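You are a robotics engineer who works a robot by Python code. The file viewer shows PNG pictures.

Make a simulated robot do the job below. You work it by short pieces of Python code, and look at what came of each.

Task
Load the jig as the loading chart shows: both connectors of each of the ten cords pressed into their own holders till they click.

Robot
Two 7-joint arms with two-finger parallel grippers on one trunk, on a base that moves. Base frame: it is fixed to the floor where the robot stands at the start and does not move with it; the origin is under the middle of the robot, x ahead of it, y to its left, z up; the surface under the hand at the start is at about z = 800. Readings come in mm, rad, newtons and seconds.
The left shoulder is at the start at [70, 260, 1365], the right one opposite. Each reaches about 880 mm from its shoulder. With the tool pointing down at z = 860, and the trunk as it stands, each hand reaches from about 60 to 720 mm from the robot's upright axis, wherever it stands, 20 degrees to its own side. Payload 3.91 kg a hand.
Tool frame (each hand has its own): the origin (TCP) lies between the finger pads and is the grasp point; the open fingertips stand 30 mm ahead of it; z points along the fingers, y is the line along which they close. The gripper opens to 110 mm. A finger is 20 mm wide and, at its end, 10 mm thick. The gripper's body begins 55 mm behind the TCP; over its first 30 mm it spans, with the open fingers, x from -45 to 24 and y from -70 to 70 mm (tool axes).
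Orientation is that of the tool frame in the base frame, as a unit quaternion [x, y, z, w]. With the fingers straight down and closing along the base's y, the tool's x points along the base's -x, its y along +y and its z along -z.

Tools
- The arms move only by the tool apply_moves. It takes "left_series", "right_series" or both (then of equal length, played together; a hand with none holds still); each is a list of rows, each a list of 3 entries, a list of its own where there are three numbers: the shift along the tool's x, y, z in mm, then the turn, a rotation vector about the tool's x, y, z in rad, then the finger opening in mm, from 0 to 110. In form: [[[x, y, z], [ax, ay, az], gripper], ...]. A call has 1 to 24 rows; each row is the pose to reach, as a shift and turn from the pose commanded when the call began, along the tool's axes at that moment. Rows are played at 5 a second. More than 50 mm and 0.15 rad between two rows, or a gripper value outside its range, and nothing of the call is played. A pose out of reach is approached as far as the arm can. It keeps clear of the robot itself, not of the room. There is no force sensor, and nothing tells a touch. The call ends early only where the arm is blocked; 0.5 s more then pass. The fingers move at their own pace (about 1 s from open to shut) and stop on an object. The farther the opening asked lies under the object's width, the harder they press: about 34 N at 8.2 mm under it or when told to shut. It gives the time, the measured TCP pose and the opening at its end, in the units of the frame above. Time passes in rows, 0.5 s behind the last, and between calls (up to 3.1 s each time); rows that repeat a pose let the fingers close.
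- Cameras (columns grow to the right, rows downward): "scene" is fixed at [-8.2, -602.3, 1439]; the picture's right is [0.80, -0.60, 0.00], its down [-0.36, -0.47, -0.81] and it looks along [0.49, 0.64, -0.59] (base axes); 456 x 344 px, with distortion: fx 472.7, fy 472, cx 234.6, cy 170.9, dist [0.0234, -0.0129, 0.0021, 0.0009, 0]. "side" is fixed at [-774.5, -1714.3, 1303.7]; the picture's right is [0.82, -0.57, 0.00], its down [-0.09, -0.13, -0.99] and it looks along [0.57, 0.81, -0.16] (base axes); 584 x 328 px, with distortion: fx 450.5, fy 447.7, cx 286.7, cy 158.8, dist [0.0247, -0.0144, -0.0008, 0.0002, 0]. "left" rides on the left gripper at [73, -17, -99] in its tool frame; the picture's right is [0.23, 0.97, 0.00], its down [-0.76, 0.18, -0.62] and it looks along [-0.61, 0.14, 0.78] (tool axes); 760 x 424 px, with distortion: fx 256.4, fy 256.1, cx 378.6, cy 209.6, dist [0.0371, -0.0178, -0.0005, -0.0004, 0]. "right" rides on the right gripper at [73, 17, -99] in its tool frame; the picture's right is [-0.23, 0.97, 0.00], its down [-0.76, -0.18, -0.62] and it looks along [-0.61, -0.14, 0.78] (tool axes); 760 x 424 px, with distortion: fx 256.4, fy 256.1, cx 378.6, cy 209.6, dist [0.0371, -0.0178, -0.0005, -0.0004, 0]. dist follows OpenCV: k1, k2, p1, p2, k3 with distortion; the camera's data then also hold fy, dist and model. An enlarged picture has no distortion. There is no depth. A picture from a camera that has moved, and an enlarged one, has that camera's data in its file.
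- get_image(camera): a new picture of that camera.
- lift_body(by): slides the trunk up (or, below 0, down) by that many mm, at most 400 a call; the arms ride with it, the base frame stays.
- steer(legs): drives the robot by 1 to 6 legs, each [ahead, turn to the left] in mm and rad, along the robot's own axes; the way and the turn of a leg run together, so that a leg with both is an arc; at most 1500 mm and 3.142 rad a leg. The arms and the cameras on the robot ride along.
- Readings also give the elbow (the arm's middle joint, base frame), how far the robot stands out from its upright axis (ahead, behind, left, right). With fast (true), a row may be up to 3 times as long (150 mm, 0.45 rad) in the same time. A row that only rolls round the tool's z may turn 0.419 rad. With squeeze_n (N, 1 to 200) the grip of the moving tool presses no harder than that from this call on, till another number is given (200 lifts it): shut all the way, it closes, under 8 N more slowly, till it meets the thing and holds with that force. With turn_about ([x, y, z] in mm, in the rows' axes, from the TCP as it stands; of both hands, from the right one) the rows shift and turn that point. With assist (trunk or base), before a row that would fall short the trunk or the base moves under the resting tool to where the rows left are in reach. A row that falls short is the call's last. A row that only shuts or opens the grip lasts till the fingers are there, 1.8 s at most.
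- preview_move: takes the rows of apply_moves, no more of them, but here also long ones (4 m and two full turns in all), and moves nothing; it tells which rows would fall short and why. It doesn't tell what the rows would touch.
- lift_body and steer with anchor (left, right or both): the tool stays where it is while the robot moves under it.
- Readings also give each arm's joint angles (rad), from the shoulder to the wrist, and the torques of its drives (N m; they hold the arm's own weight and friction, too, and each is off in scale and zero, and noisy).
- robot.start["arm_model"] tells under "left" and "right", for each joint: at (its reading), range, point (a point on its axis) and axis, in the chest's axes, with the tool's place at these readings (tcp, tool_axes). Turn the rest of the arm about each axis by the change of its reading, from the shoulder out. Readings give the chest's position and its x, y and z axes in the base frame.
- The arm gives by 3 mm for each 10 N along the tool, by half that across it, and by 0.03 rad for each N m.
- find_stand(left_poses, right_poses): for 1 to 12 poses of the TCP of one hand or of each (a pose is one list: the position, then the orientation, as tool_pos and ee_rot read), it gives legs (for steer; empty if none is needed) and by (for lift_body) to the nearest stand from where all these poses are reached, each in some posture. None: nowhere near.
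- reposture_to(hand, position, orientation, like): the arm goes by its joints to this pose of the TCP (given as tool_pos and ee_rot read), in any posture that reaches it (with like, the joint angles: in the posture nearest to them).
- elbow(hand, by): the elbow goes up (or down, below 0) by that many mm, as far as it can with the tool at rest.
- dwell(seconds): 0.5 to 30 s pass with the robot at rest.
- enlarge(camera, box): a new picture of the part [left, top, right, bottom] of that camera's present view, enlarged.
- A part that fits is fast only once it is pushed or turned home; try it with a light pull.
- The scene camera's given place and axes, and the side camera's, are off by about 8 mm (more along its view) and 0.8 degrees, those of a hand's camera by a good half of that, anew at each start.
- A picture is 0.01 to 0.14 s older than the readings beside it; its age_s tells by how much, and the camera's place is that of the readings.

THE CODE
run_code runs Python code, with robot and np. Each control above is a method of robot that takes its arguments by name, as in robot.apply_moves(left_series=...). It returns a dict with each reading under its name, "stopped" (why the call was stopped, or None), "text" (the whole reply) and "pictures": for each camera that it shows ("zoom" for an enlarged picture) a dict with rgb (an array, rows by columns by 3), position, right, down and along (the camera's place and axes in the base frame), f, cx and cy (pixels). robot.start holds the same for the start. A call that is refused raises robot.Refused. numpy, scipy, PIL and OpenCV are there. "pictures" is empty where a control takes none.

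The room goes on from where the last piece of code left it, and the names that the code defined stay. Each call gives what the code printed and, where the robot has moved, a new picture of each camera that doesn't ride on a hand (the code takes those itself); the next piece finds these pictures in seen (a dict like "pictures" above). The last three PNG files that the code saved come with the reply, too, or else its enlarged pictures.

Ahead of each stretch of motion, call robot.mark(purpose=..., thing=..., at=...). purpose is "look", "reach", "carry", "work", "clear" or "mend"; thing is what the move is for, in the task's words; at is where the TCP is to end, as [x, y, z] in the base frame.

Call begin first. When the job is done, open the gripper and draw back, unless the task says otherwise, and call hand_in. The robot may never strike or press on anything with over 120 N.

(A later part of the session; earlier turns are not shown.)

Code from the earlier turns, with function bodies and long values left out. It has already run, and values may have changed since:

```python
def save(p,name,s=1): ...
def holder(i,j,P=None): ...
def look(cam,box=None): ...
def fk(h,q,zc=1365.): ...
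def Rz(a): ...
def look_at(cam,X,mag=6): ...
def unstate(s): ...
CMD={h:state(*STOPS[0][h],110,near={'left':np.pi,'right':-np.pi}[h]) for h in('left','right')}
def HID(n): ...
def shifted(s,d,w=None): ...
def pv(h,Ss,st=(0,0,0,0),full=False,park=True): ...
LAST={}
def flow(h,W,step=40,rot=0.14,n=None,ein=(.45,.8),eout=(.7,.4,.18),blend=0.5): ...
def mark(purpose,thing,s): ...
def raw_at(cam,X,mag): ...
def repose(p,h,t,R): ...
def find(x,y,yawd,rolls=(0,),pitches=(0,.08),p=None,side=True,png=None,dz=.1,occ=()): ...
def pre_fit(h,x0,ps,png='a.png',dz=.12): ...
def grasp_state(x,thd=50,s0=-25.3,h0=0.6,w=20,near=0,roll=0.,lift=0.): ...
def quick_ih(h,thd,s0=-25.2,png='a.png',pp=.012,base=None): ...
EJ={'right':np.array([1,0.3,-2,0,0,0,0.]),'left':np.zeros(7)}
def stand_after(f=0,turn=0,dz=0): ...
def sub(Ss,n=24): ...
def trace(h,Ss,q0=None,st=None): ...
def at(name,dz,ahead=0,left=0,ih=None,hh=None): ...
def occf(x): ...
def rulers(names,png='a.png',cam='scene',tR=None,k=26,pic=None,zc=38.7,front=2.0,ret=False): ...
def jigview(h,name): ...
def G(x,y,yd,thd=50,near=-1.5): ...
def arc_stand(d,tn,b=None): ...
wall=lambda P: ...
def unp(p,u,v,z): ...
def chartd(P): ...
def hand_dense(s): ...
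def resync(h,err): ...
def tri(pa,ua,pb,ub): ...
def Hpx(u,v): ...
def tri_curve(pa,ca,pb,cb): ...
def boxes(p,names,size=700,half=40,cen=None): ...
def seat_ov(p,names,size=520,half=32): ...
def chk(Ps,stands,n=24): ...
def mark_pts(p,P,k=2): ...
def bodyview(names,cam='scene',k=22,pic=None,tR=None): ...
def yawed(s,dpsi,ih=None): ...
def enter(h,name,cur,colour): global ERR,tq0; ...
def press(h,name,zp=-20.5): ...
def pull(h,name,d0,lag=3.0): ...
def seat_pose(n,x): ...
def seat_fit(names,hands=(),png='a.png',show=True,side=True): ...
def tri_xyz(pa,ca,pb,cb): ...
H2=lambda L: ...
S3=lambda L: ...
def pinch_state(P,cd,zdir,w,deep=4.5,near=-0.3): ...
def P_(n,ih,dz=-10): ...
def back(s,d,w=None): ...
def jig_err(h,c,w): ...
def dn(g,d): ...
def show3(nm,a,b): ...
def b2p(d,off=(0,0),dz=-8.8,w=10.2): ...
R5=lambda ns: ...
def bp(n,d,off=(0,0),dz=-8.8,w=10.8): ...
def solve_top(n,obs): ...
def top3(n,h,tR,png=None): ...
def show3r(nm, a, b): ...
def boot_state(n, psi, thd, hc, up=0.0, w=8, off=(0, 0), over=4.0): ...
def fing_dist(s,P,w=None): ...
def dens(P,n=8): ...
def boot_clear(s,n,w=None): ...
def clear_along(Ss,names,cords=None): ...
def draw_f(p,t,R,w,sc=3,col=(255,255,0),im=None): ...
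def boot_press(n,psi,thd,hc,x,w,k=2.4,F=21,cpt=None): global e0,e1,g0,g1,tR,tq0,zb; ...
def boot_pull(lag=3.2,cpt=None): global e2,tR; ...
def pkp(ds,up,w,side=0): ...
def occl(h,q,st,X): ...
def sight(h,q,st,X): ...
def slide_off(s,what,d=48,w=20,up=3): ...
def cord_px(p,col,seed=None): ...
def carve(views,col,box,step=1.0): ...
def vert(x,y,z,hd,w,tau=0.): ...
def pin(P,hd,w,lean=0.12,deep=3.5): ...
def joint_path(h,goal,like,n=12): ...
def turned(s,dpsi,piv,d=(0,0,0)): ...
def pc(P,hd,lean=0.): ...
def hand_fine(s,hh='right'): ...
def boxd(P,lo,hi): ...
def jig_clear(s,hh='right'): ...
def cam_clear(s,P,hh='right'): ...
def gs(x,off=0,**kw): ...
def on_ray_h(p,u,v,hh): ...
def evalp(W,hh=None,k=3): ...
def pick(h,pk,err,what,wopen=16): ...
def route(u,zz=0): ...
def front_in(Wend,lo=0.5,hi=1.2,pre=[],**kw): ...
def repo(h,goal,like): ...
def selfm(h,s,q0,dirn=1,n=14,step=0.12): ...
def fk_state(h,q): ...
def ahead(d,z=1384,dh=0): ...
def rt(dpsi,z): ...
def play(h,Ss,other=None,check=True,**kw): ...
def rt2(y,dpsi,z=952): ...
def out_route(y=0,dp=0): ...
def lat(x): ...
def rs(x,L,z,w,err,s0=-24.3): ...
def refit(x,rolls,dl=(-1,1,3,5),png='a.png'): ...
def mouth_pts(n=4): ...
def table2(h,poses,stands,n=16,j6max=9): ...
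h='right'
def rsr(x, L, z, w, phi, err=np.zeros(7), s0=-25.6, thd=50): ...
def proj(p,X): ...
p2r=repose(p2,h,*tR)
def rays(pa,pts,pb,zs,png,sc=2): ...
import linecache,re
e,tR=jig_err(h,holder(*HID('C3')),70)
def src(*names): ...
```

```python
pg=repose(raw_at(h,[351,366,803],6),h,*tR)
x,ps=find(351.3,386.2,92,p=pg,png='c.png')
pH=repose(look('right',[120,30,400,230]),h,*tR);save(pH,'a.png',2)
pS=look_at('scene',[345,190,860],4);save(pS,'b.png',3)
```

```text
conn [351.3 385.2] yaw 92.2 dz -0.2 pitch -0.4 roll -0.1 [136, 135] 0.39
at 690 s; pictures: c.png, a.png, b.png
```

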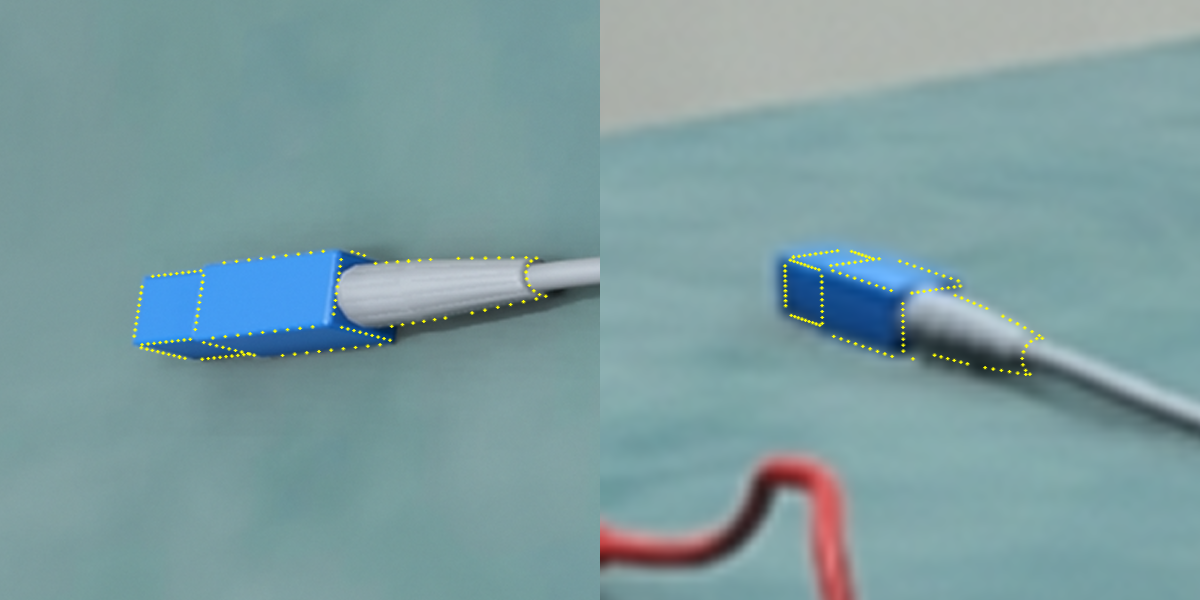

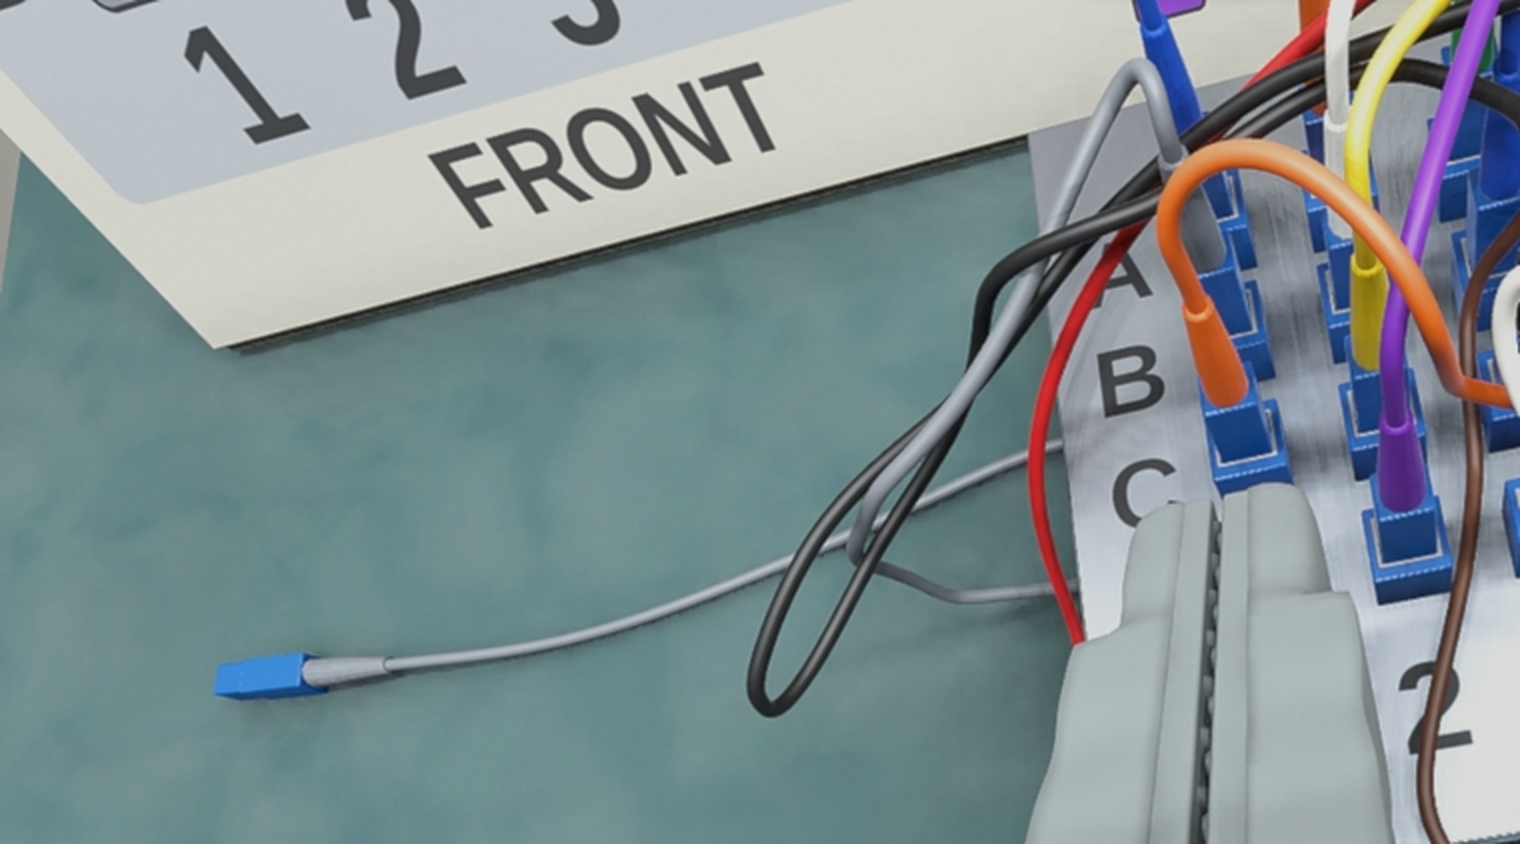

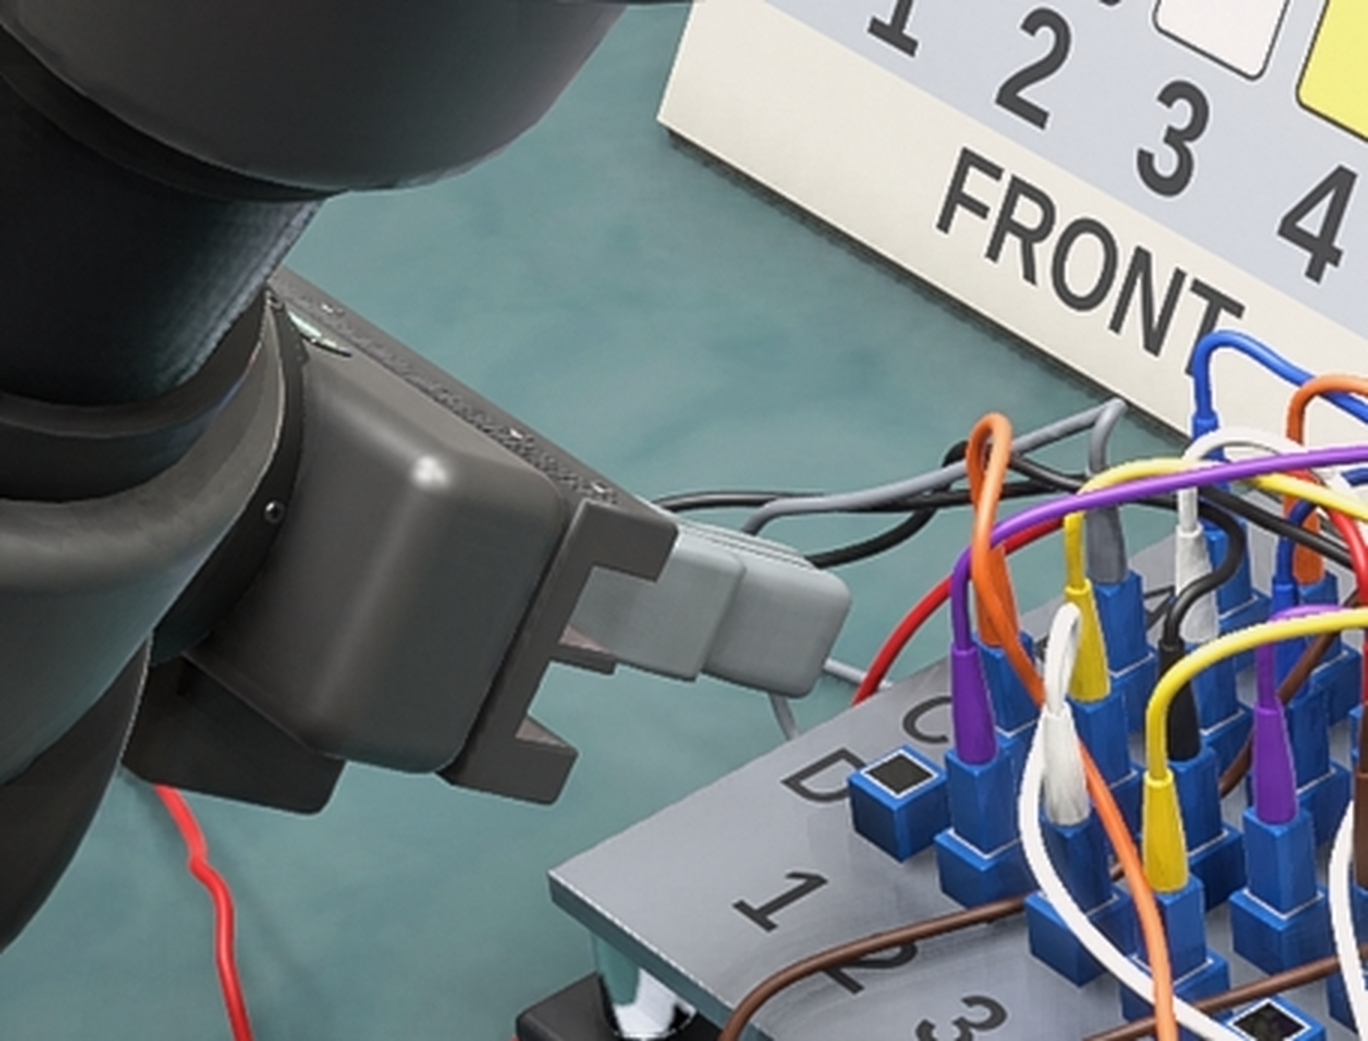

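```python
Xt=tri(p2r,(131,368),pH,(770/2,714/2));print('loop tip',Xt)
print('kink',tri(p2r,(236,186),pH,(995/2,280/2)))
print('grey bend',tri(p2r,(170,285),pH,(853/2,550/2)))
pD=look_at('side',[330,200,850],6);save(pD,'a.png',2)
print(proj(pD,Xt)*2)
pk=grasp_state(x,thd=50,s0=-25.4,near=-1.5);print(pk)
t_,R_=unstate(pk);print('cam',t_+R_@[73,17,-99])
BL=np.array([tri(p2r,(236,186),pH,(995/2,280/2)),tri(p2r,(170,285),pH,(853/2,550/2)),Xt])
print(cam_clear(pk,BL),jig_clear(pk),chartd(hand_dense(pk)))
```

```text
loop tip [317.72 193.98 858.44]
kink [371.28 139.82 894.74]
grey bend [350.31 183.27 852.39]
[[565.27 316.36]]
[351.97 367.45 806.92  -1.53  -0.71   0.    20.  ]
cam [340.28 227.69 857.79]
(9, 74) [[116, 138, 56], [49, 81, 33]] 62.12834417352524
at 690 s; pictures: a.png
```

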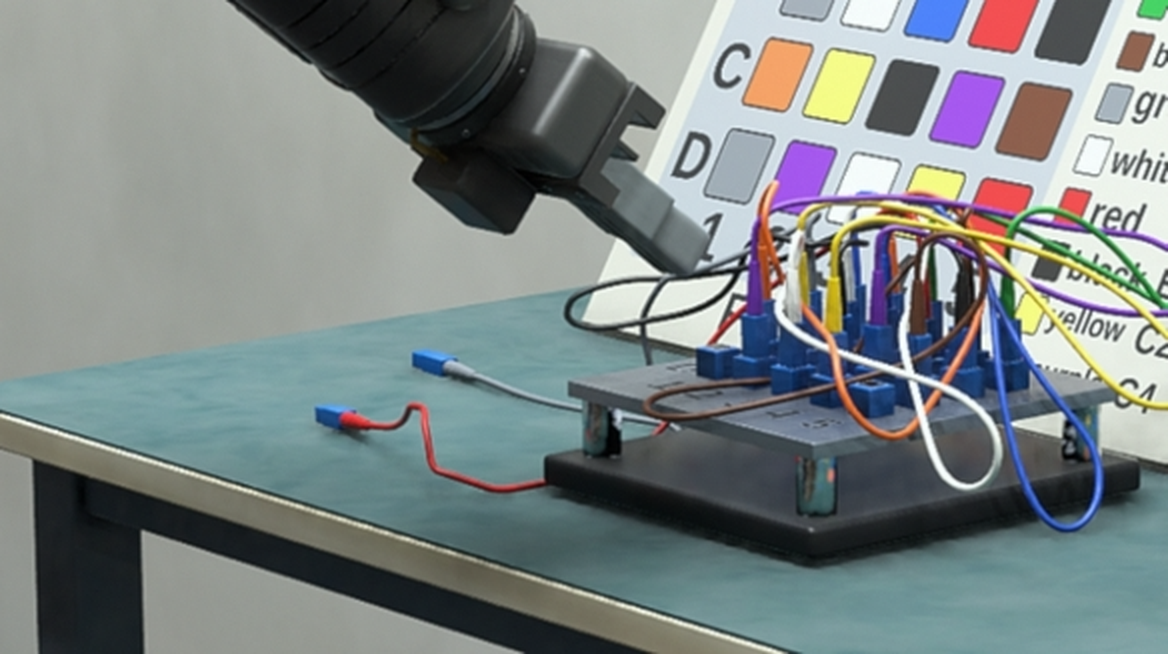

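```python
pre=shifted(pk,[0,0,20])
W=[np.array([297,130,930,0.15,0.55,0,8]),np.array([305,255,925,-0.35,-0.15,0,20]),np.array([345,368,878,-1.35,-0.65,0,20]),pre]
Ss=evalp(W,k=2)
print([cam_clear(s,BL) for s in Ss])
```

```text
21 ok q3 max 0.95 j5 min -1.47 j6 min -2.01 j2 min -0.24 end [ 0.62 -0.23  0.95  0.9  -0.25 -1.3  -1.55]
[[ 0.89  0.89 -2.17  1.93  0.93 -1.29 -1.71]
 [ 0.21  0.73 -0.52  1.98 -1.07 -1.34 -0.95]
 [ 0.24 -0.15  0.57  1.85 -1.41 -1.82 -1.8 ]
 [ 0.39 -0.21  0.59  1.67 -1.19 -2.01 -1.84]
 [ 0.44 -0.16  0.45  1.5  -0.74 -2.   -1.9 ]
 [ 0.54 -0.16  0.5   1.31 -0.61 -1.97 -1.79]
 [ 0.59 -0.17  0.58  1.18 -0.49 -1.88 -1.7 ]
 [ 0.62 -0.18  0.67  1.09 -0.39 -1.75 -1.62]
 [ 0.63 -0.22  0.79  1.04 -0.31 -1.6  -1.57]
 [ 0.62 -0.24  0.9   0.97 -0.27 -1.4  -1.55]
 [ 0.62 -0.23  0.95  0.9  -0.25 -1.3  -1.55]]
dq [0.44 0.69 1.05 0.1  1.2  0.3  0.62] chart 72 jig [[120, 108, 76], [50, 80, 53]]
[(176, 125), (179, 136), (180, 145), (177, 145), (171, 144), (164, 140), (156, 137), (148, 133), (140, 129), (130, 126), (121, 125), (110, 125), (101, 120), (92, 115), (81, 111), (71, 108), (61, 108), (49, 108), (32, 100), (15, 91), (9, 87)]
at 690 s; pictures: scene, side
```

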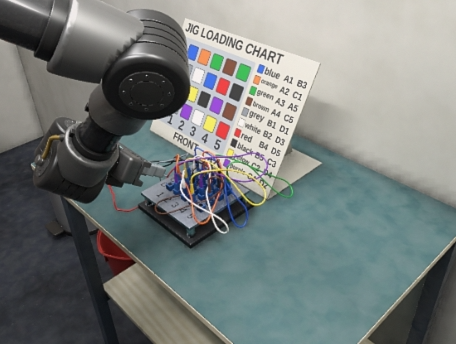

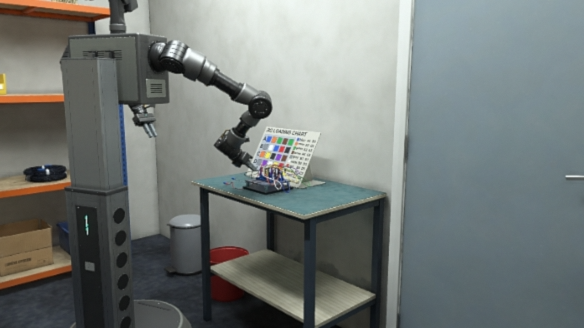

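```python
src('trace','pv','sub')
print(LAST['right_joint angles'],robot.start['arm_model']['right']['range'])
```

```text
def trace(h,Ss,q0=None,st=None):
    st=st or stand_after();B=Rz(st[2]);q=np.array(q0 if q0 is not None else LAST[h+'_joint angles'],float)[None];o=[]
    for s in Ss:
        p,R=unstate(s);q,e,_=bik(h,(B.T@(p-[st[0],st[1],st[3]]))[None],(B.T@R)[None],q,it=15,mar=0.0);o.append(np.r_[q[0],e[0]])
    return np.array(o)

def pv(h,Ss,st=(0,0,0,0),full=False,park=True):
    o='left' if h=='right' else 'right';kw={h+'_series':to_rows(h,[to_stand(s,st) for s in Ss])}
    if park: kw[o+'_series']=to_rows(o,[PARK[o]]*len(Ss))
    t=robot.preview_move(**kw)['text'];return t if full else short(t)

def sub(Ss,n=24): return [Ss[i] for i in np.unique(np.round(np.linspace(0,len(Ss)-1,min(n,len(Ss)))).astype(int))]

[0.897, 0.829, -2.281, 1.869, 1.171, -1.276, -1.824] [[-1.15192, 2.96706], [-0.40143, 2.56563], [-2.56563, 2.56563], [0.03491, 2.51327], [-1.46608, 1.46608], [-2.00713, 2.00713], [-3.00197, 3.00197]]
at 690 s; pictures: none, as the robot has not moved
```

```python
for Wk in ([[312,112,925,0.0,0.45,0,8],[305,200,930,-0.7,-0.15,0,20],[345,360,878,-1.4,-0.62,0,20]],
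           [[315,115,930,-0.1,0.4,0,8],[320,220,935,-1.0,-0.1,0,20],[348,365,878,-1.5,-0.6,0,20]],
           [[315,125,935,-0.3,0.5,0,8],[325,240,935,-1.2,0.0,0,20],[350,365,878,-1.53,-0.55,0,20]]):
    W=[np.array(w,float) for w in Wk]+[pre];Ss=evalp(W,k=3)
```

```text
20 ok q3 max 0.99 j5 min -1.47 j6 min -2.01 j2 min -0.27 end [ 0.64 -0.26  0.99  0.92 -0.09 -1.32 -1.72]
[[ 0.88  0.89 -2.14  1.92  0.9  -1.29 -1.68]
 [ 0.11  0.16  0.3   1.89 -1.47 -1.6  -1.37]
 [ 0.37 -0.19  0.71  1.74 -1.27 -2.01 -1.75]
 [ 0.37 -0.09  0.41  1.62 -0.42 -2.01 -1.92]
 [ 0.49 -0.16  0.53  1.4  -0.24 -1.92 -1.79]
 [ 0.58 -0.24  0.71  1.18 -0.1  -1.65 -1.7 ]
 [ 0.64 -0.26  0.96  0.95 -0.08 -1.35 -1.72]]
dq [0.44 0.59 1.01 0.08 1.01 0.25 0.34] chart 72 jig [[112, 101, 76], [50, 70, 53]]
20 ok q3 max 0.93 j5 min -0.92 j6 min -2.00 j2 min -0.26 end [ 0.61 -0.22  0.93  0.89 -0.33 -1.29 -1.46]
[[ 0.87  0.89 -2.14  1.91  0.92 -1.3  -1.69]
 [ 0.03  0.32  0.06  1.94 -0.9  -1.57 -1.59]
 [ 0.24 -0.02  0.36  1.79 -0.81 -1.91 -1.78]
 [ 0.38 -0.09  0.41  1.63 -0.63 -2.   -1.6 ]
 [ 0.47 -0.15  0.5   1.45 -0.46 -1.91 -1.44]
 [ 0.55 -0.23  0.68  1.23 -0.33 -1.63 -1.38]
 [ 0.6  -0.23  0.91  0.93 -0.33 -1.32 -1.45]]
dq [0.49 0.4  1.02 0.11 0.78 0.17 0.29] chart 72 jig [[110, 100, 76], [50, 77, 53]]
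20 ok q3 max 1.09 j5 min 0.27 j6 min -1.98 j2 min -0.32 end [ 0.73 -0.29  1.09  0.89  0.32 -1.29 -2.16]
[[ 0.88  0.85 -2.19  1.9   1.03 -1.33 -1.75]
 [ 0.17  0.67 -0.71  1.95  0.27 -1.59 -1.88]
 [ 0.25  0.41 -0.47  1.82  0.35 -1.87 -1.97]
 [ 0.37  0.24 -0.35  1.63  0.47 -1.98 -1.88]
 [ 0.45  0.05 -0.13  1.43  0.61 -1.9  -1.85]
 [ 0.57 -0.24  0.41  1.19  0.64 -1.59 -2.03]
 [ 0.72 -0.3   1.04  0.93  0.36 -1.31 -2.15]]
dq [0.38 0.16 0.69 0.1  0.45 0.14 0.15] chart 72 jig [[108, 100, 76], [50, 80, 53]]
at 690 s; pictures: scene, side
```

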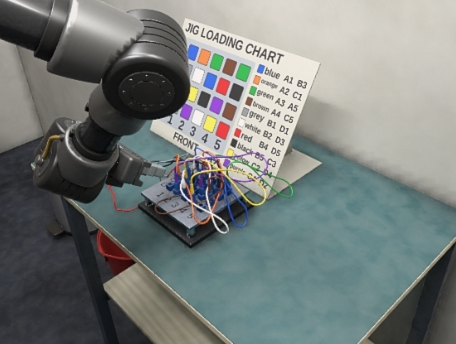

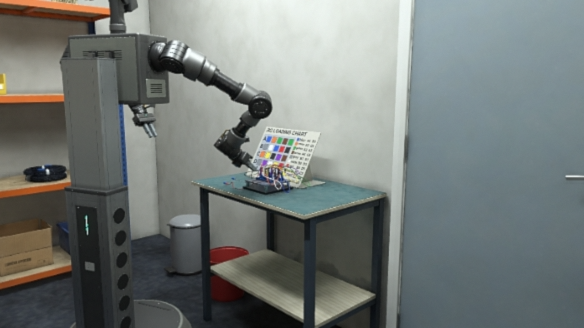

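```python
src('bik','stand_after')
W=[np.array(w,float) for w in [[312,112,925,0.0,0.45,0,8],[305,200,930,-0.7,-0.15,0,20],[345,360,878,-1.4,-0.62,0,20]]]+[pre]
Ss=flow(h,W);print(np.round(trace(h,Ss)[:6],2));print(pv(h,sub(Ss),park=False,full=True))
```

```text
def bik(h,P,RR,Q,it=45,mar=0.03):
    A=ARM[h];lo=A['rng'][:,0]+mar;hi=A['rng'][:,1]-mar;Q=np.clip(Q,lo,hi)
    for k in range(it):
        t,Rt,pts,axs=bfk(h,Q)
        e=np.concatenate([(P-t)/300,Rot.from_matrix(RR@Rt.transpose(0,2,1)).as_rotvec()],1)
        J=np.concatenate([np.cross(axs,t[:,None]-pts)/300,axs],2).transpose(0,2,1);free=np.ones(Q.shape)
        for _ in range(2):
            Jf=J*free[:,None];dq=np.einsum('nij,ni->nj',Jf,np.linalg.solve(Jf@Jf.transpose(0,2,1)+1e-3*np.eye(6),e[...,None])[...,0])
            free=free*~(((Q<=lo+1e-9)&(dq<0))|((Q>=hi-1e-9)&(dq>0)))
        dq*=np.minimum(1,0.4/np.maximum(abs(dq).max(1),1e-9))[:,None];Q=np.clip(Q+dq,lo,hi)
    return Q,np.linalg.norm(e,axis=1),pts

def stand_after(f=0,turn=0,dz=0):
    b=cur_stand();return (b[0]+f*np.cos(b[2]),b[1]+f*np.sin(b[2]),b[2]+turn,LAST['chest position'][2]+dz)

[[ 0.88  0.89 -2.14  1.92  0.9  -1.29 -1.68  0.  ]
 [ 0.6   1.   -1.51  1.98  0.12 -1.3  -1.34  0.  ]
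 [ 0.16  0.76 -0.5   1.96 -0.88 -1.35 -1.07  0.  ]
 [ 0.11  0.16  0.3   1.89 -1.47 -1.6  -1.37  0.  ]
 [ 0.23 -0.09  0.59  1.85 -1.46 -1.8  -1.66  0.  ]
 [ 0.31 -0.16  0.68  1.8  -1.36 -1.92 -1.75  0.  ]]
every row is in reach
at 690 s; pictures: scene, side
```

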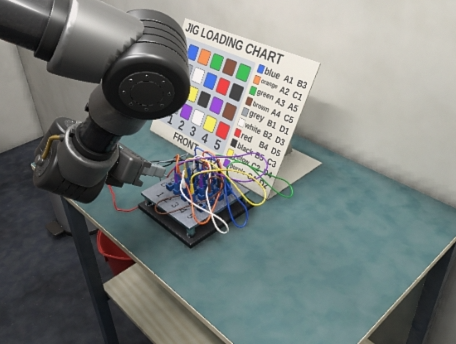

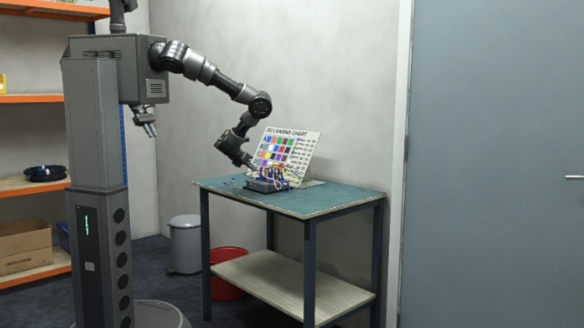

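```python
st=stand_after();B=Rz(st[2])
def jpts(q):
    t,R,pts,axs=fk(h,np.array(q[:7]));return np.round(pts@B.T+[st[0],st[1],st[3]]),np.round(axs@B.T,2)
T=trace(h,Ss)
np.set_printoptions(linewidth=200)
a,b=jpts(LAST['right_joint angles']);print(np.c_[a,b]);print(LAST['right_elbow'] if 'right_elbow' in LAST else [k for k in LAST if 'elb' in k])
for q in T[[1,2,3,4,8,14,-1]]: print(jpts(q)[0][[2,3,4,5]].tolist())
```

```text
[[-127.     67.   2771.      0.53   -0.85    0.  ]
 [ -88.      6.   2771.     -0.53   -0.33   -0.78]
 [   7.    -33.   2723.      0.84   -0.34   -0.42]
 [ 222.   -109.   2585.      0.48    0.83    0.29]
 [ 133.      7.   2403.      0.73   -0.19   -0.65]
 [ 152.     82.   2403.      0.63   -0.17    0.76]
 [ 195.     88.   2369.      0.77    0.09   -0.63]]
[222.0, -110.0, 1216.5]
[[-8.0, -56.0, 2721.0], [185.0, -178.0, 2582.0], [175.0, 23.0, 2463.0], [171.0, 96.0, 2436.0]]
[[-35.0, -53.0, 2690.0], [106.0, -166.0, 2494.0], [211.0, 43.0, 2494.0], [189.0, 109.0, 2459.0]]
[[-68.0, -3.0, 2660.0], [9.0, -16.0, 2405.0], [221.0, 47.0, 2483.0], [209.0, 123.0, 2478.0]]
[[-72.0, 28.0, 2661.0], [-3.0, 77.0, 2408.0], [221.0, 63.0, 2473.0], [230.0, 138.0, 2492.0]]
[[-62.0, 36.0, 2665.0], [27.0, 110.0, 2425.0], [254.0, 133.0, 2479.0], [306.0, 180.0, 2512.0]]
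[[-52.0, 57.0, 2677.0], [63.0, 174.0, 2466.0], [295.0, 202.0, 2448.0], [370.0, 216.0, 2455.0]]
[[-48.0, 66.0, 2683.0], [74.0, 193.0, 2483.0], [283.0, 218.0, 2382.0], [357.0, 225.0, 2359.0]]
at 690 s; pictures: none, as the robot has not moved
```

```python
rng=np.random.default_rng(0);res=[]
for k in range(160):
    w1=np.array([rng.uniform(295,335),rng.uniform(100,150),rng.uniform(925,950),rng.uniform(0.0,0.7),rng.uniform(0.2,0.75),0,10])
    w2=np.array([rng.uniform(290,345),rng.uniform(170,280),rng.uniform(915,945),rng.uniform(-0.9,0.3),rng.uniform(-0.6,0.1),0,20])
    w3=np.array([345,365,878,rng.uniform(-1.5,-1.1),-0.66,0,20])
    Ss=flow(h,[w1,w2,w3,pre]);T=trace(h,Ss);dq=np.abs(np.diff(np.r_[[LAST['right_joint angles']],T[:,:7]],axis=0))
    res.append((dq.sum()+5*dq.max()+0.15*len(Ss),dq.max(),len(Ss),w1,w2,w3,T[-1,:7],T[:,7].max()))
res.sort(key=lambda r:r[0])
for r in res[:8]: print(round(r[0],1),round(r[1],2),r[2],r[3][:5],r[4][:5],r[5][3].round(2),r[6],r[7].round(3))
```

```text
17.4 0.57 23 [309.84 116.72 935.14   0.61   0.44] [338.57 233.31 927.74  -0.6   -0.02] -1.24 [ 0.79  0.42 -1.08  0.78 -0.73  0.08  0.49] 0.0
17.4 0.59 23 [309.74 129.34 928.95   0.7    0.6 ] [308.68 271.08 936.37  -0.5    0.05] -1.37 [ 0.82  0.43 -1.18  0.8  -0.68  0.12  0.56] 0.0
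17.4 0.59 23 [326.25 124.28 935.57   0.61   0.25] [328.96 256.81 938.98  -0.51  -0.04] -1.41 [ 0.78  0.41 -1.04  0.77 -0.75  0.06  0.45] 0.0
17.5 0.6 23 [323.52 135.47 942.06   0.59   0.52] [318.38 226.86 941.67  -0.46  -0.01] -1.3 [ 0.79  0.42 -1.08  0.78 -0.73  0.08  0.48] 0.0
17.6 0.64 23 [310.07 124.71 936.81   0.58   0.3 ] [336.83 267.8  917.27  -0.89  -0.4 ] -1.34 [ 0.77  0.41 -1.01  0.76 -0.76  0.05  0.43] 0.0
17.6 0.55 23 [303.49 106.5  928.14   0.64   0.42] [335.12 268.49 921.79  -0.86  -0.47] -1.19 [ 0.8   0.42 -1.1   0.78 -0.72  0.09  0.5 ] 0.0
17.6 0.68 22 [329.07 132.51 931.86   0.53   0.44] [344.05 217.16 940.12  -0.88  -0.1 ] -1.34 [ 0.78  0.41 -1.01  0.76 -0.76  0.05  0.43] 0.0
17.7 0.6 23 [302.67 103.37 944.33   0.57   0.42] [306.17 200.48 925.83  -0.21  -0.23] -1.36 [ 0.8   0.42 -1.12  0.79 -0.71  0.1   0.52] 0.0
at 690 s; pictures: none, as the robot has not moved
```

```python
W=[np.array([308,116,932,0.62,0.48,0,10]),np.array([328,245,932,-0.55,-0.15,0,20]),np.array([346,366,878,-1.3,-0.66,0,20]),pre]
Ss=evalp(W,k=2)
print([cam_clear(s,BL) for s in Ss][-8:])
print(np.round(Ss[:8],2))
```

```text
23 ok q3 max -1.12 j5 min -1.30 j6 min -1.23 j2 min 0.42 end [ 0.8   0.42 -1.12  0.79 -0.71  0.1   0.51]
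[[ 0.9   0.89 -2.22  1.91  0.98 -1.23 -1.74]
 [ 0.95  1.07 -1.92  2.01  0.01 -1.06 -1.24]
 [ 1.12  0.97 -1.74  1.95 -0.88 -0.81 -0.6 ]
 [ 1.2   0.81 -1.68  1.79 -1.18 -0.56 -0.26]
 [ 1.22  0.7  -1.64  1.6  -1.27 -0.38 -0.07]
 [ 1.21  0.62 -1.58  1.39 -1.3  -0.21  0.05]
 [ 1.19  0.56 -1.52  1.19 -1.28 -0.07  0.13]
 [ 1.15  0.51 -1.45  1.01 -1.22  0.05  0.21]
 [ 1.08  0.47 -1.37  0.87 -1.12  0.14  0.3 ]
 [ 0.97  0.46 -1.25  0.82 -0.96  0.16  0.41]
 [ 0.85  0.44 -1.15  0.8  -0.78  0.12  0.49]
 [ 0.8   0.42 -1.12  0.79 -0.71  0.1   0.51]]
dq [0.08 0.11 0.16 0.1  0.55 0.14 0.34] chart 72 jig [[105, 94, 76], [50, 77, 53]]
[(95, 120), (84, 112), (70, 107), (59, 105), (45, 105), (27, 96), (14, 90), (9, 87)]
[[320.44 103.75 902.12   0.17   0.86  -0.01   0.95]
 [318.14 106.15 907.7    0.26   0.79  -0.01   2.65]
 [315.48 111.55 914.99   0.34   0.68  -0.     5.04]
 [313.61 121.88 922.22   0.38   0.56  -0.     7.8 ]
 [313.33 136.67 927.57   0.35   0.43  -0.    10.4 ]
 [314.35 151.94 930.39   0.26   0.32  -0.    12.35]
 [315.97 166.33 931.64   0.16   0.24  -0.    13.8 ]
 [317.91 179.91 932.     0.04   0.17  -0.    14.95]]
at 690 s; pictures: scene, side
```

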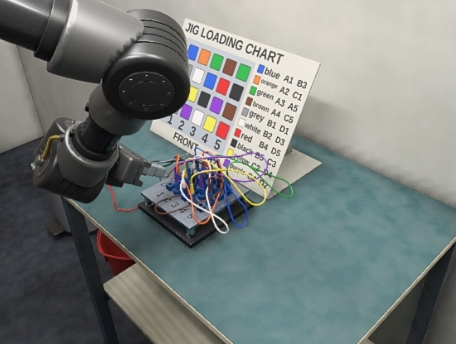

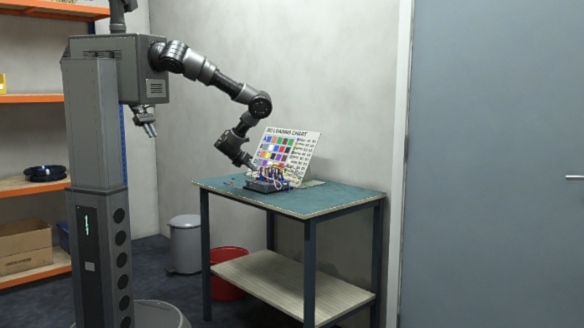

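```python
mark('reach','grey connector',pk)
play(h,Ss,squeeze_n=200)
x,err=pre_fit(h,x,None)
save(look('right'),'b.png');save(look_at('side',[330,230,850],5),'c.png',2)
```

```text
t=695.0 right tip [352.79 368.09 825.5 ] err [ 0.81  0.64 -1.42] [-0.0017, -0.001, -0.0038] w 20.0 q [ 0.81  0.42 -1.15  0.78 -0.7   0.12  0.54] chest 1406.2
conn [351.39 385.77] yaw 91.8 dz -0.2 pitch 0.4 roll 0.4 tool corr [-0.01 -0.05  1.19] [133] 0.32
err [ 0.81  0.59 -0.23] [-0.0017, -0.0011, -0.0037]
at 695 s; pictures: scene, side, a.png, b.png, c.png
```

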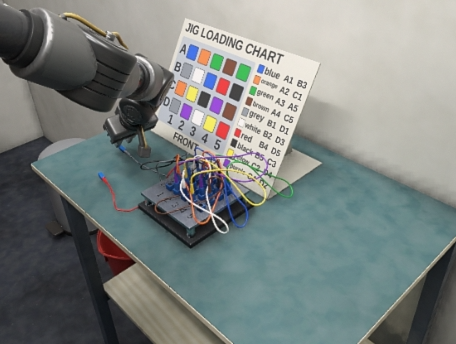

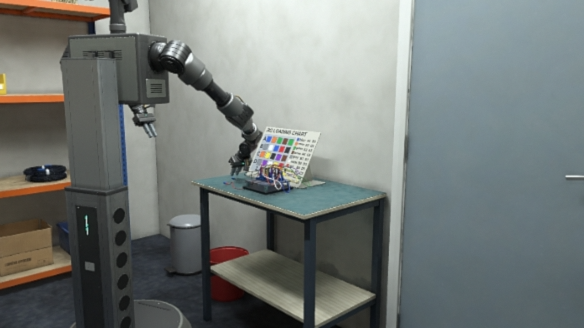

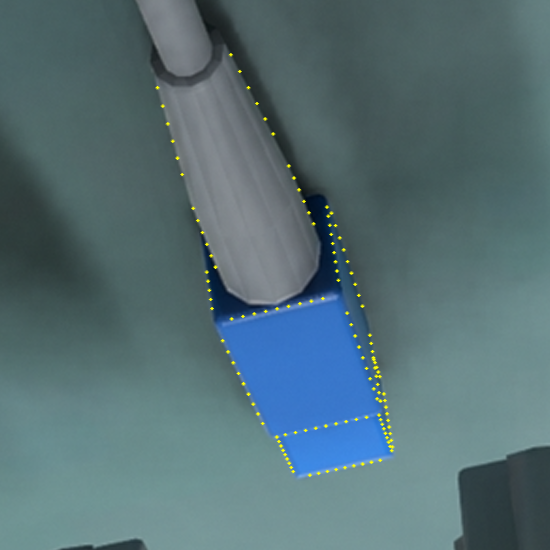

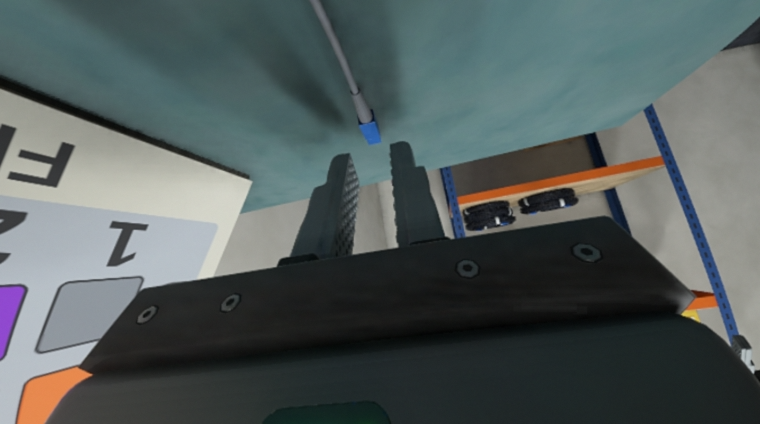

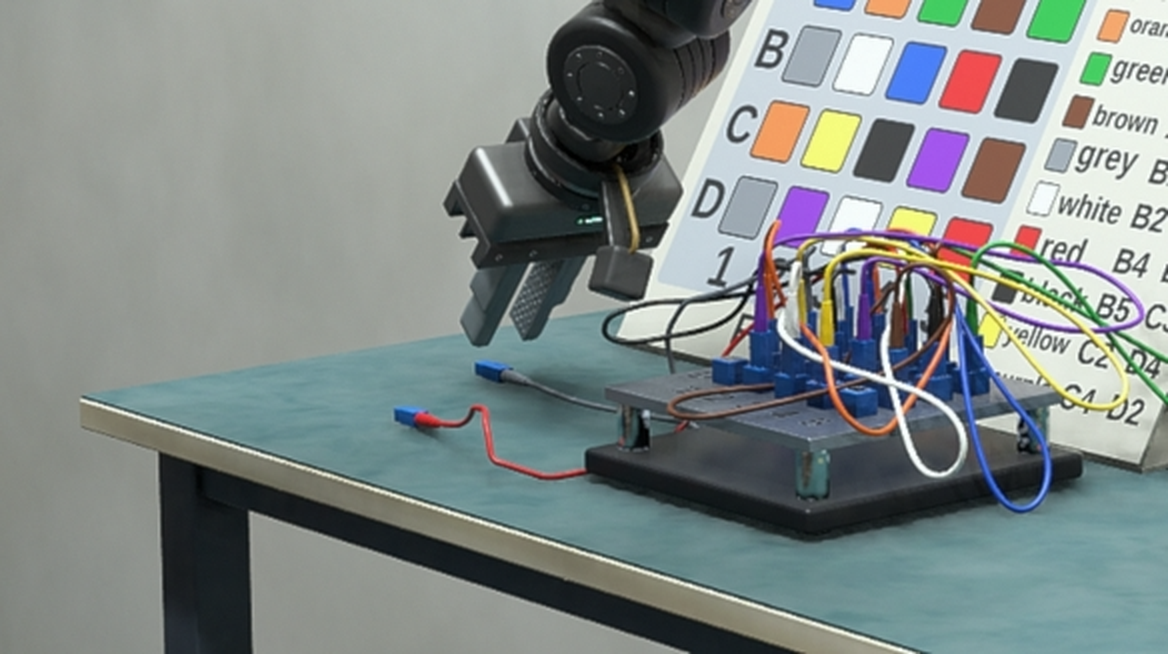

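```python
psc=look_at('scene',[351,366,804],6)
x2,_=find(351.3,385.8,92,p=psc,side=True,png='b.png')
x3,err3=pre_fit(h,x2,psc,png='a.png')
```

```text
conn [351.17 385.69] yaw 91.6 dz -0.0 pitch 1.1 roll -0.4 [130, 136] 0.29
conn [351.14 385.98] yaw 91.8 dz -0.0 pitch 0.4 roll 0.2 tool corr [-0.26  0.17  1.32] [133, 130] 0.29
err [ 0.55  0.8  -0.1 ] [-0.0019, -0.0009, -0.0031]
at 695 s; pictures: b.png, a.png
```

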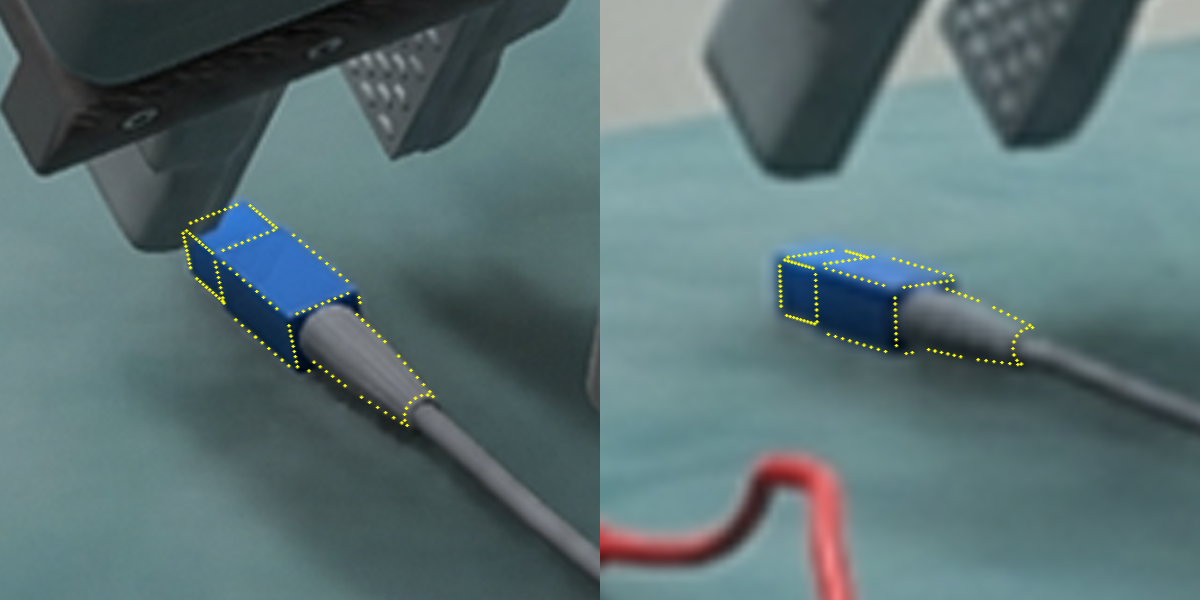

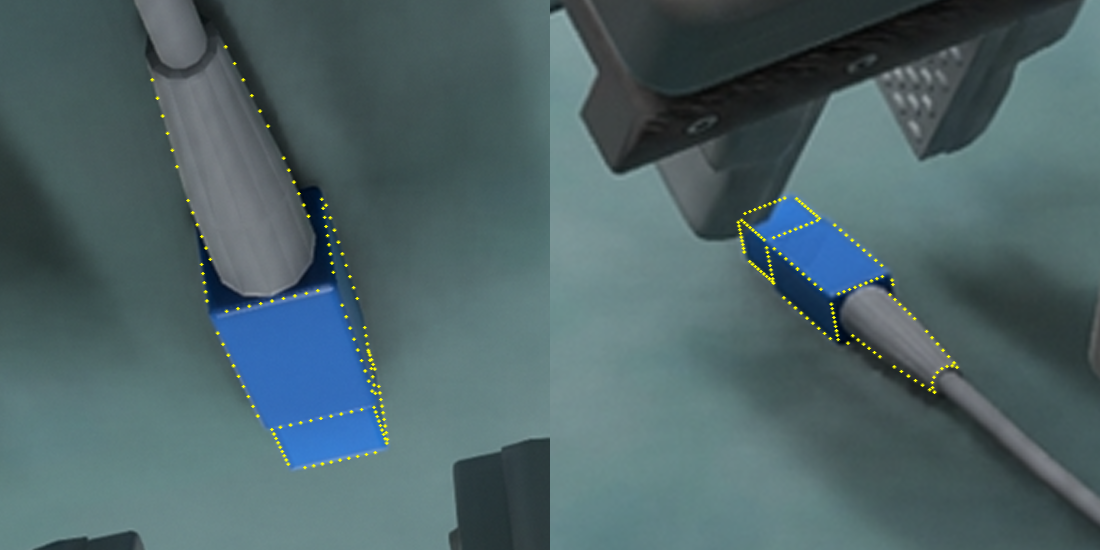

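```python
x=x3;pk=grasp_state(x,thd=50,s0=-25.6,near=-1.5)
pick(h,pk,err3,'grey connector')
IH=quick_ih(h,50,s0=-25.6,png='a.png')
save(look_at('side',[330,230,850],5),'c.png',2)
```

```text
t=696.2 right tip [350.3  369.17 807.21] err [-0.86  1.91  0.04] [0.0024, -0.0052, -0.0049] w 16.1 q [ 0.81  0.38 -1.18  0.68 -0.67  0.16  0.51] chest 1406.2
drift [-1.68  1.27  1.46]
t=696.8 right tip [351.98 368.52 805.4 ] err [-0.87  2.53 -0.32] [0.0044, -0.0057, -0.0037] w 7.9 q [ 0.82  0.37 -1.18  0.66 -0.67  0.17  0.5 ] chest 1406.2
in hand [50] 0.25 slant 50.75 deg, finger corner s -27.01 h 0.51, nose y -0.05, yaw -0.06 roll -0.00
at 697 s; pictures: scene, side, a.png, c.png
```

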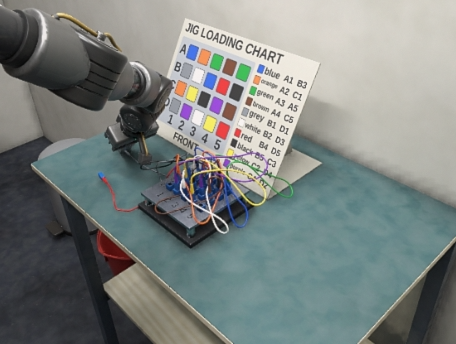

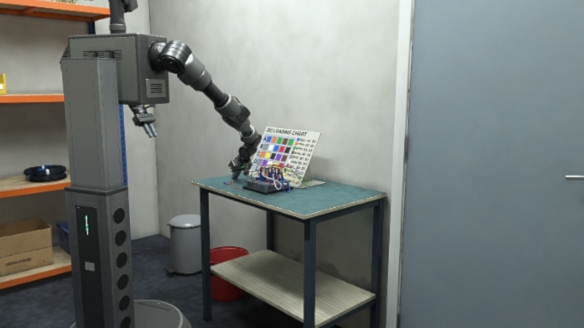

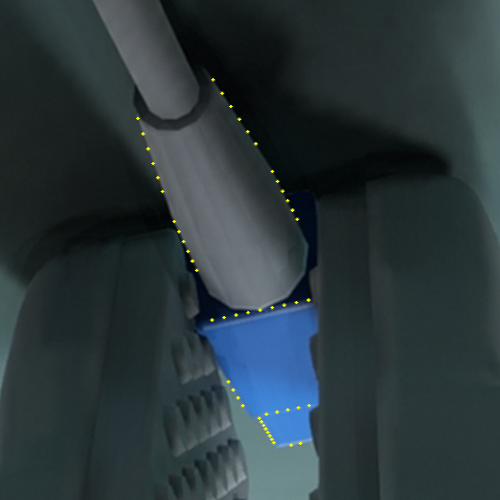

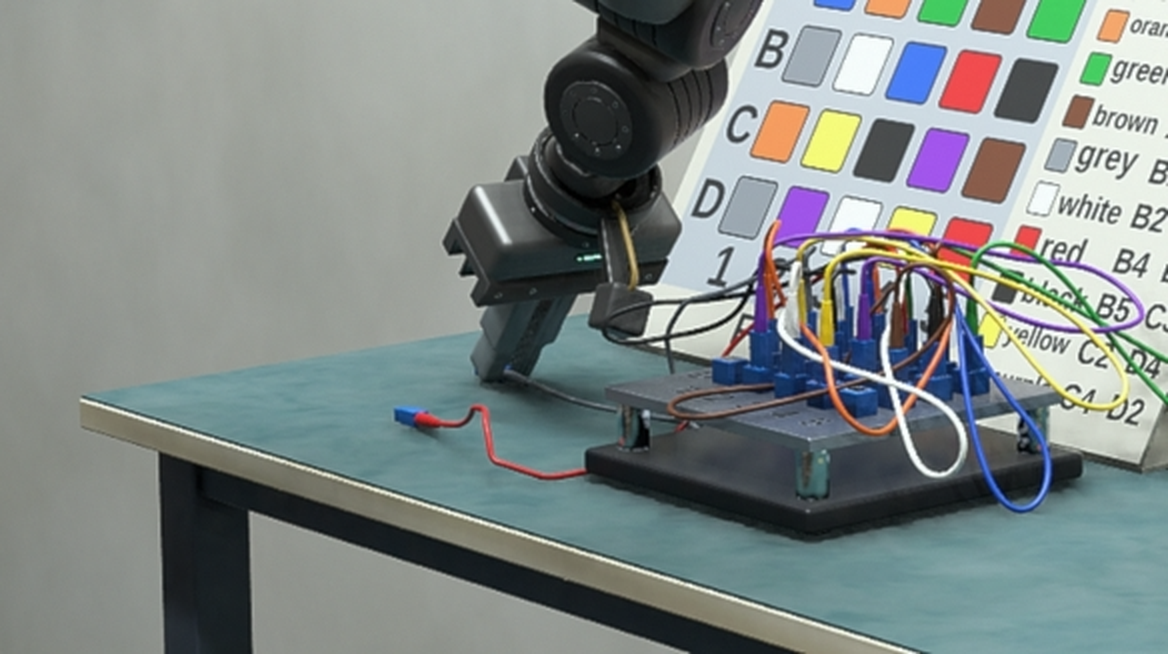

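```python
EJ[h]=np.array([0.5,0.6,0.3,0,-0.005,0.001,0])
s=CMD[h].copy();tg=at('D1',30,ahead=-2);print(tg)
rng=np.random.default_rng(1);res=[]
for k in range(120):
    w1=np.array([rng.uniform(335,350),rng.uniform(350,370),rng.uniform(850,870),rng.uniform(-1.5,-1.2),-0.68,0,0])
    w2=np.array([rng.uniform(315,340),rng.uniform(200,280),rng.uniform(915,935),rng.uniform(-0.9,0.3),rng.uniform(-0.6,0.1),0,0])
    w3=np.array([rng.uniform(305,325),rng.uniform(110,150),rng.uniform(922,935),rng.uniform(0.0,0.7),rng.uniform(0.3,0.75),0,0])
    Ss=flow(h,[w1,w2,w3,tg]);T=trace(h,Ss);dq=np.abs(np.diff(np.r_[[LAST['right_joint angles']],T[:,:7]],axis=0))
    res.append((dq.sum()+5*dq.max()+0.15*len(Ss)+100*T[:,7].max(),dq.max(),len(Ss),w1,w2,w3,T[-1,:7],T[:,7].max()))
res.sort(key=lambda r:r[0])
for r in res[:6]: print(round(r[0],1),round(r[1],2),r[2],r[3][:5],r[4][:5],r[5][:5],r[6],r[7].round(3))
W=list(res[0][3:6])+[tg];Ss=evalp(W,k=2);evalp(W+[at('D1',8),at('D1',-21)],k=0);
```

```text
[332.77 103.8  907.57   0.13   0.89  -0.     0.  ]
16.0 0.52 21 [340.71 364.51 863.08  -1.37  -0.68] [336.68 250.57 931.21  -0.49  -0.22] [308.93 149.85 925.16   0.18   0.33] [ 1.16  0.79 -2.57  1.91  0.81 -1.33 -1.31] 0.0
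16.0 0.54 20 [336.13 369.26 860.8   -1.27  -0.68] [328.23 248.93 915.68  -0.68  -0.13] [316.41 116.34 934.38   0.11   0.53] [ 1.16  0.79 -2.57  1.91  0.81 -1.33 -1.31] 0.0
16.1 0.52 21 [342.25 369.29 865.05  -1.36  -0.68] [328.99 225.47 934.65  -0.44   0.02] [318.12 146.65 926.61   0.29   0.47] [ 1.16  0.79 -2.57  1.91  0.81 -1.33 -1.31] 0.0
16.1 0.53 21 [337.38 368.12 868.55  -1.28  -0.68] [320.72 237.55 921.92  -0.76  -0.43] [306.16 148.89 925.07   0.27   0.41] [ 1.16  0.79 -2.57  1.91  0.81 -1.33 -1.31] 0.0
16.1 0.38 24 [347.42 355.79 854.77  -1.31  -0.68] [328.18 245.19 919.29  -0.52  -0.07] [312.17 140.3  922.61   0.67   0.39] [ 0.93  0.88 -2.24  1.89  0.99 -1.26 -1.7 ] 0.0
16.2 0.53 20 [335.23 356.05 865.04  -1.45  -0.68] [324.03 267.93 921.89  -0.61   0.02] [306.55 144.27 926.1    0.15   0.52] [ 1.16  0.79 -2.57  1.91  0.81 -1.33 -1.31] 0.0
21 ok q3 max -1.18 j5 min -1.25 j6 min -1.33 j2 min 0.41 end [ 1.16  0.79 -2.57  1.91  0.81 -1.33 -1.31]
[[ 0.83  0.41 -1.18  0.74 -0.72  0.14  0.5 ]
 [ 0.95  0.46 -1.28  0.83 -0.92  0.17  0.42]
 [ 1.08  0.47 -1.41  0.84 -1.08  0.2   0.28]
 [ 1.17  0.49 -1.52  0.93 -1.19  0.16  0.15]
 [ 1.22  0.54 -1.59  1.11 -1.24  0.04  0.06]
 [ 1.25  0.62 -1.65  1.35 -1.25 -0.14  0.01]
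 [ 1.25  0.7  -1.71  1.6  -1.22 -0.36 -0.04]
 [ 1.22  0.8  -1.78  1.83 -1.13 -0.67 -0.13]
 [ 1.12  0.91 -1.86  1.96 -0.82 -1.04 -0.37]
 [ 1.22  0.86 -2.39  1.96  0.15 -1.29 -0.87]
 [ 1.16  0.79 -2.57  1.91  0.81 -1.33 -1.31]]
dq [0.11 0.07 0.35 0.13 0.52 0.19 0.28] chart 70 jig [[95, 90, 99], [57, 68, 80]]
22 ok q3 max -1.18 j5 min -1.25 j6 min -1.32 j2 min 0.41 end [ 1.07  0.73 -2.52  1.74  0.62 -1.27 -1.1 ]
dq [0.11 0.15 0.5  0.13 0.78 0.19 0.32] chart 70 jig [[58, 56, 76], [57, 68, 80]]
at 697 s; pictures: scene, side
```

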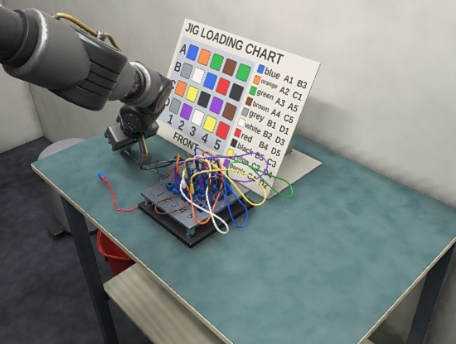

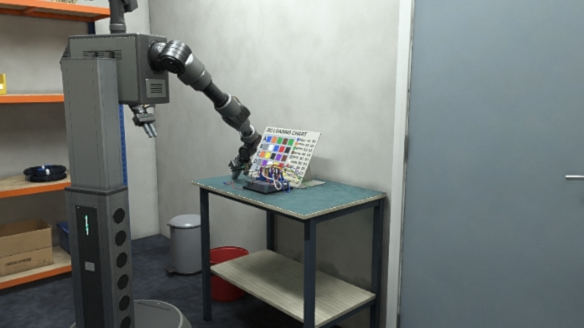

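```python
W=[np.array([346,366,860,-1.4,-0.68,0,0]),np.array([330,245,925,-0.55,-0.12,0,0]),np.array([312,140,925,0.35,0.45,0,0]),tg]
Ss=evalp(W,k=0)
mark('carry','grey connector to D1',tg)
play(h,Ss)
e,tR=jig_err(h,holder(*HID('C2')),60)
IH=quick_ih(h,50,s0=-27,png='c.png')
save(robot.enlarge(camera='scene',box=[70,110,280,268])['pictures']['zoom'],'a.png',2)
save(look('right',[180,40,580,263]),'b.png',2)
```

```text
22 ok q3 max -1.18 j5 min -1.27 j6 min -1.32 j2 min 0.41 end [ 1.15  0.8  -2.55  1.9   0.83 -1.32 -1.35]
dq [0.07 0.08 0.25 0.1  0.51 0.16 0.31] chart 69 jig [[95, 90, 99], [57, 67, 80]]
t=701.8 right tip [332.82 104.32 907.84] err [0.06 0.52 0.26] [-0.0033, -0.0086, -0.0026] w 7.9 q [ 1.13  0.83 -2.48  1.92  0.78 -1.32 -1.36] chest 1404.6
jig fit [60] 0.25 err [ 0.35 -0.14  0.47] [-0.0037, -0.0099, -0.0024]
in hand [52] 0.25 slant 50.41 deg, finger corner s -27.05 h 0.48, nose y -0.12, yaw -0.30 roll 0.01
at 702 s; pictures: scene, side, c.png, a.png, b.png
```

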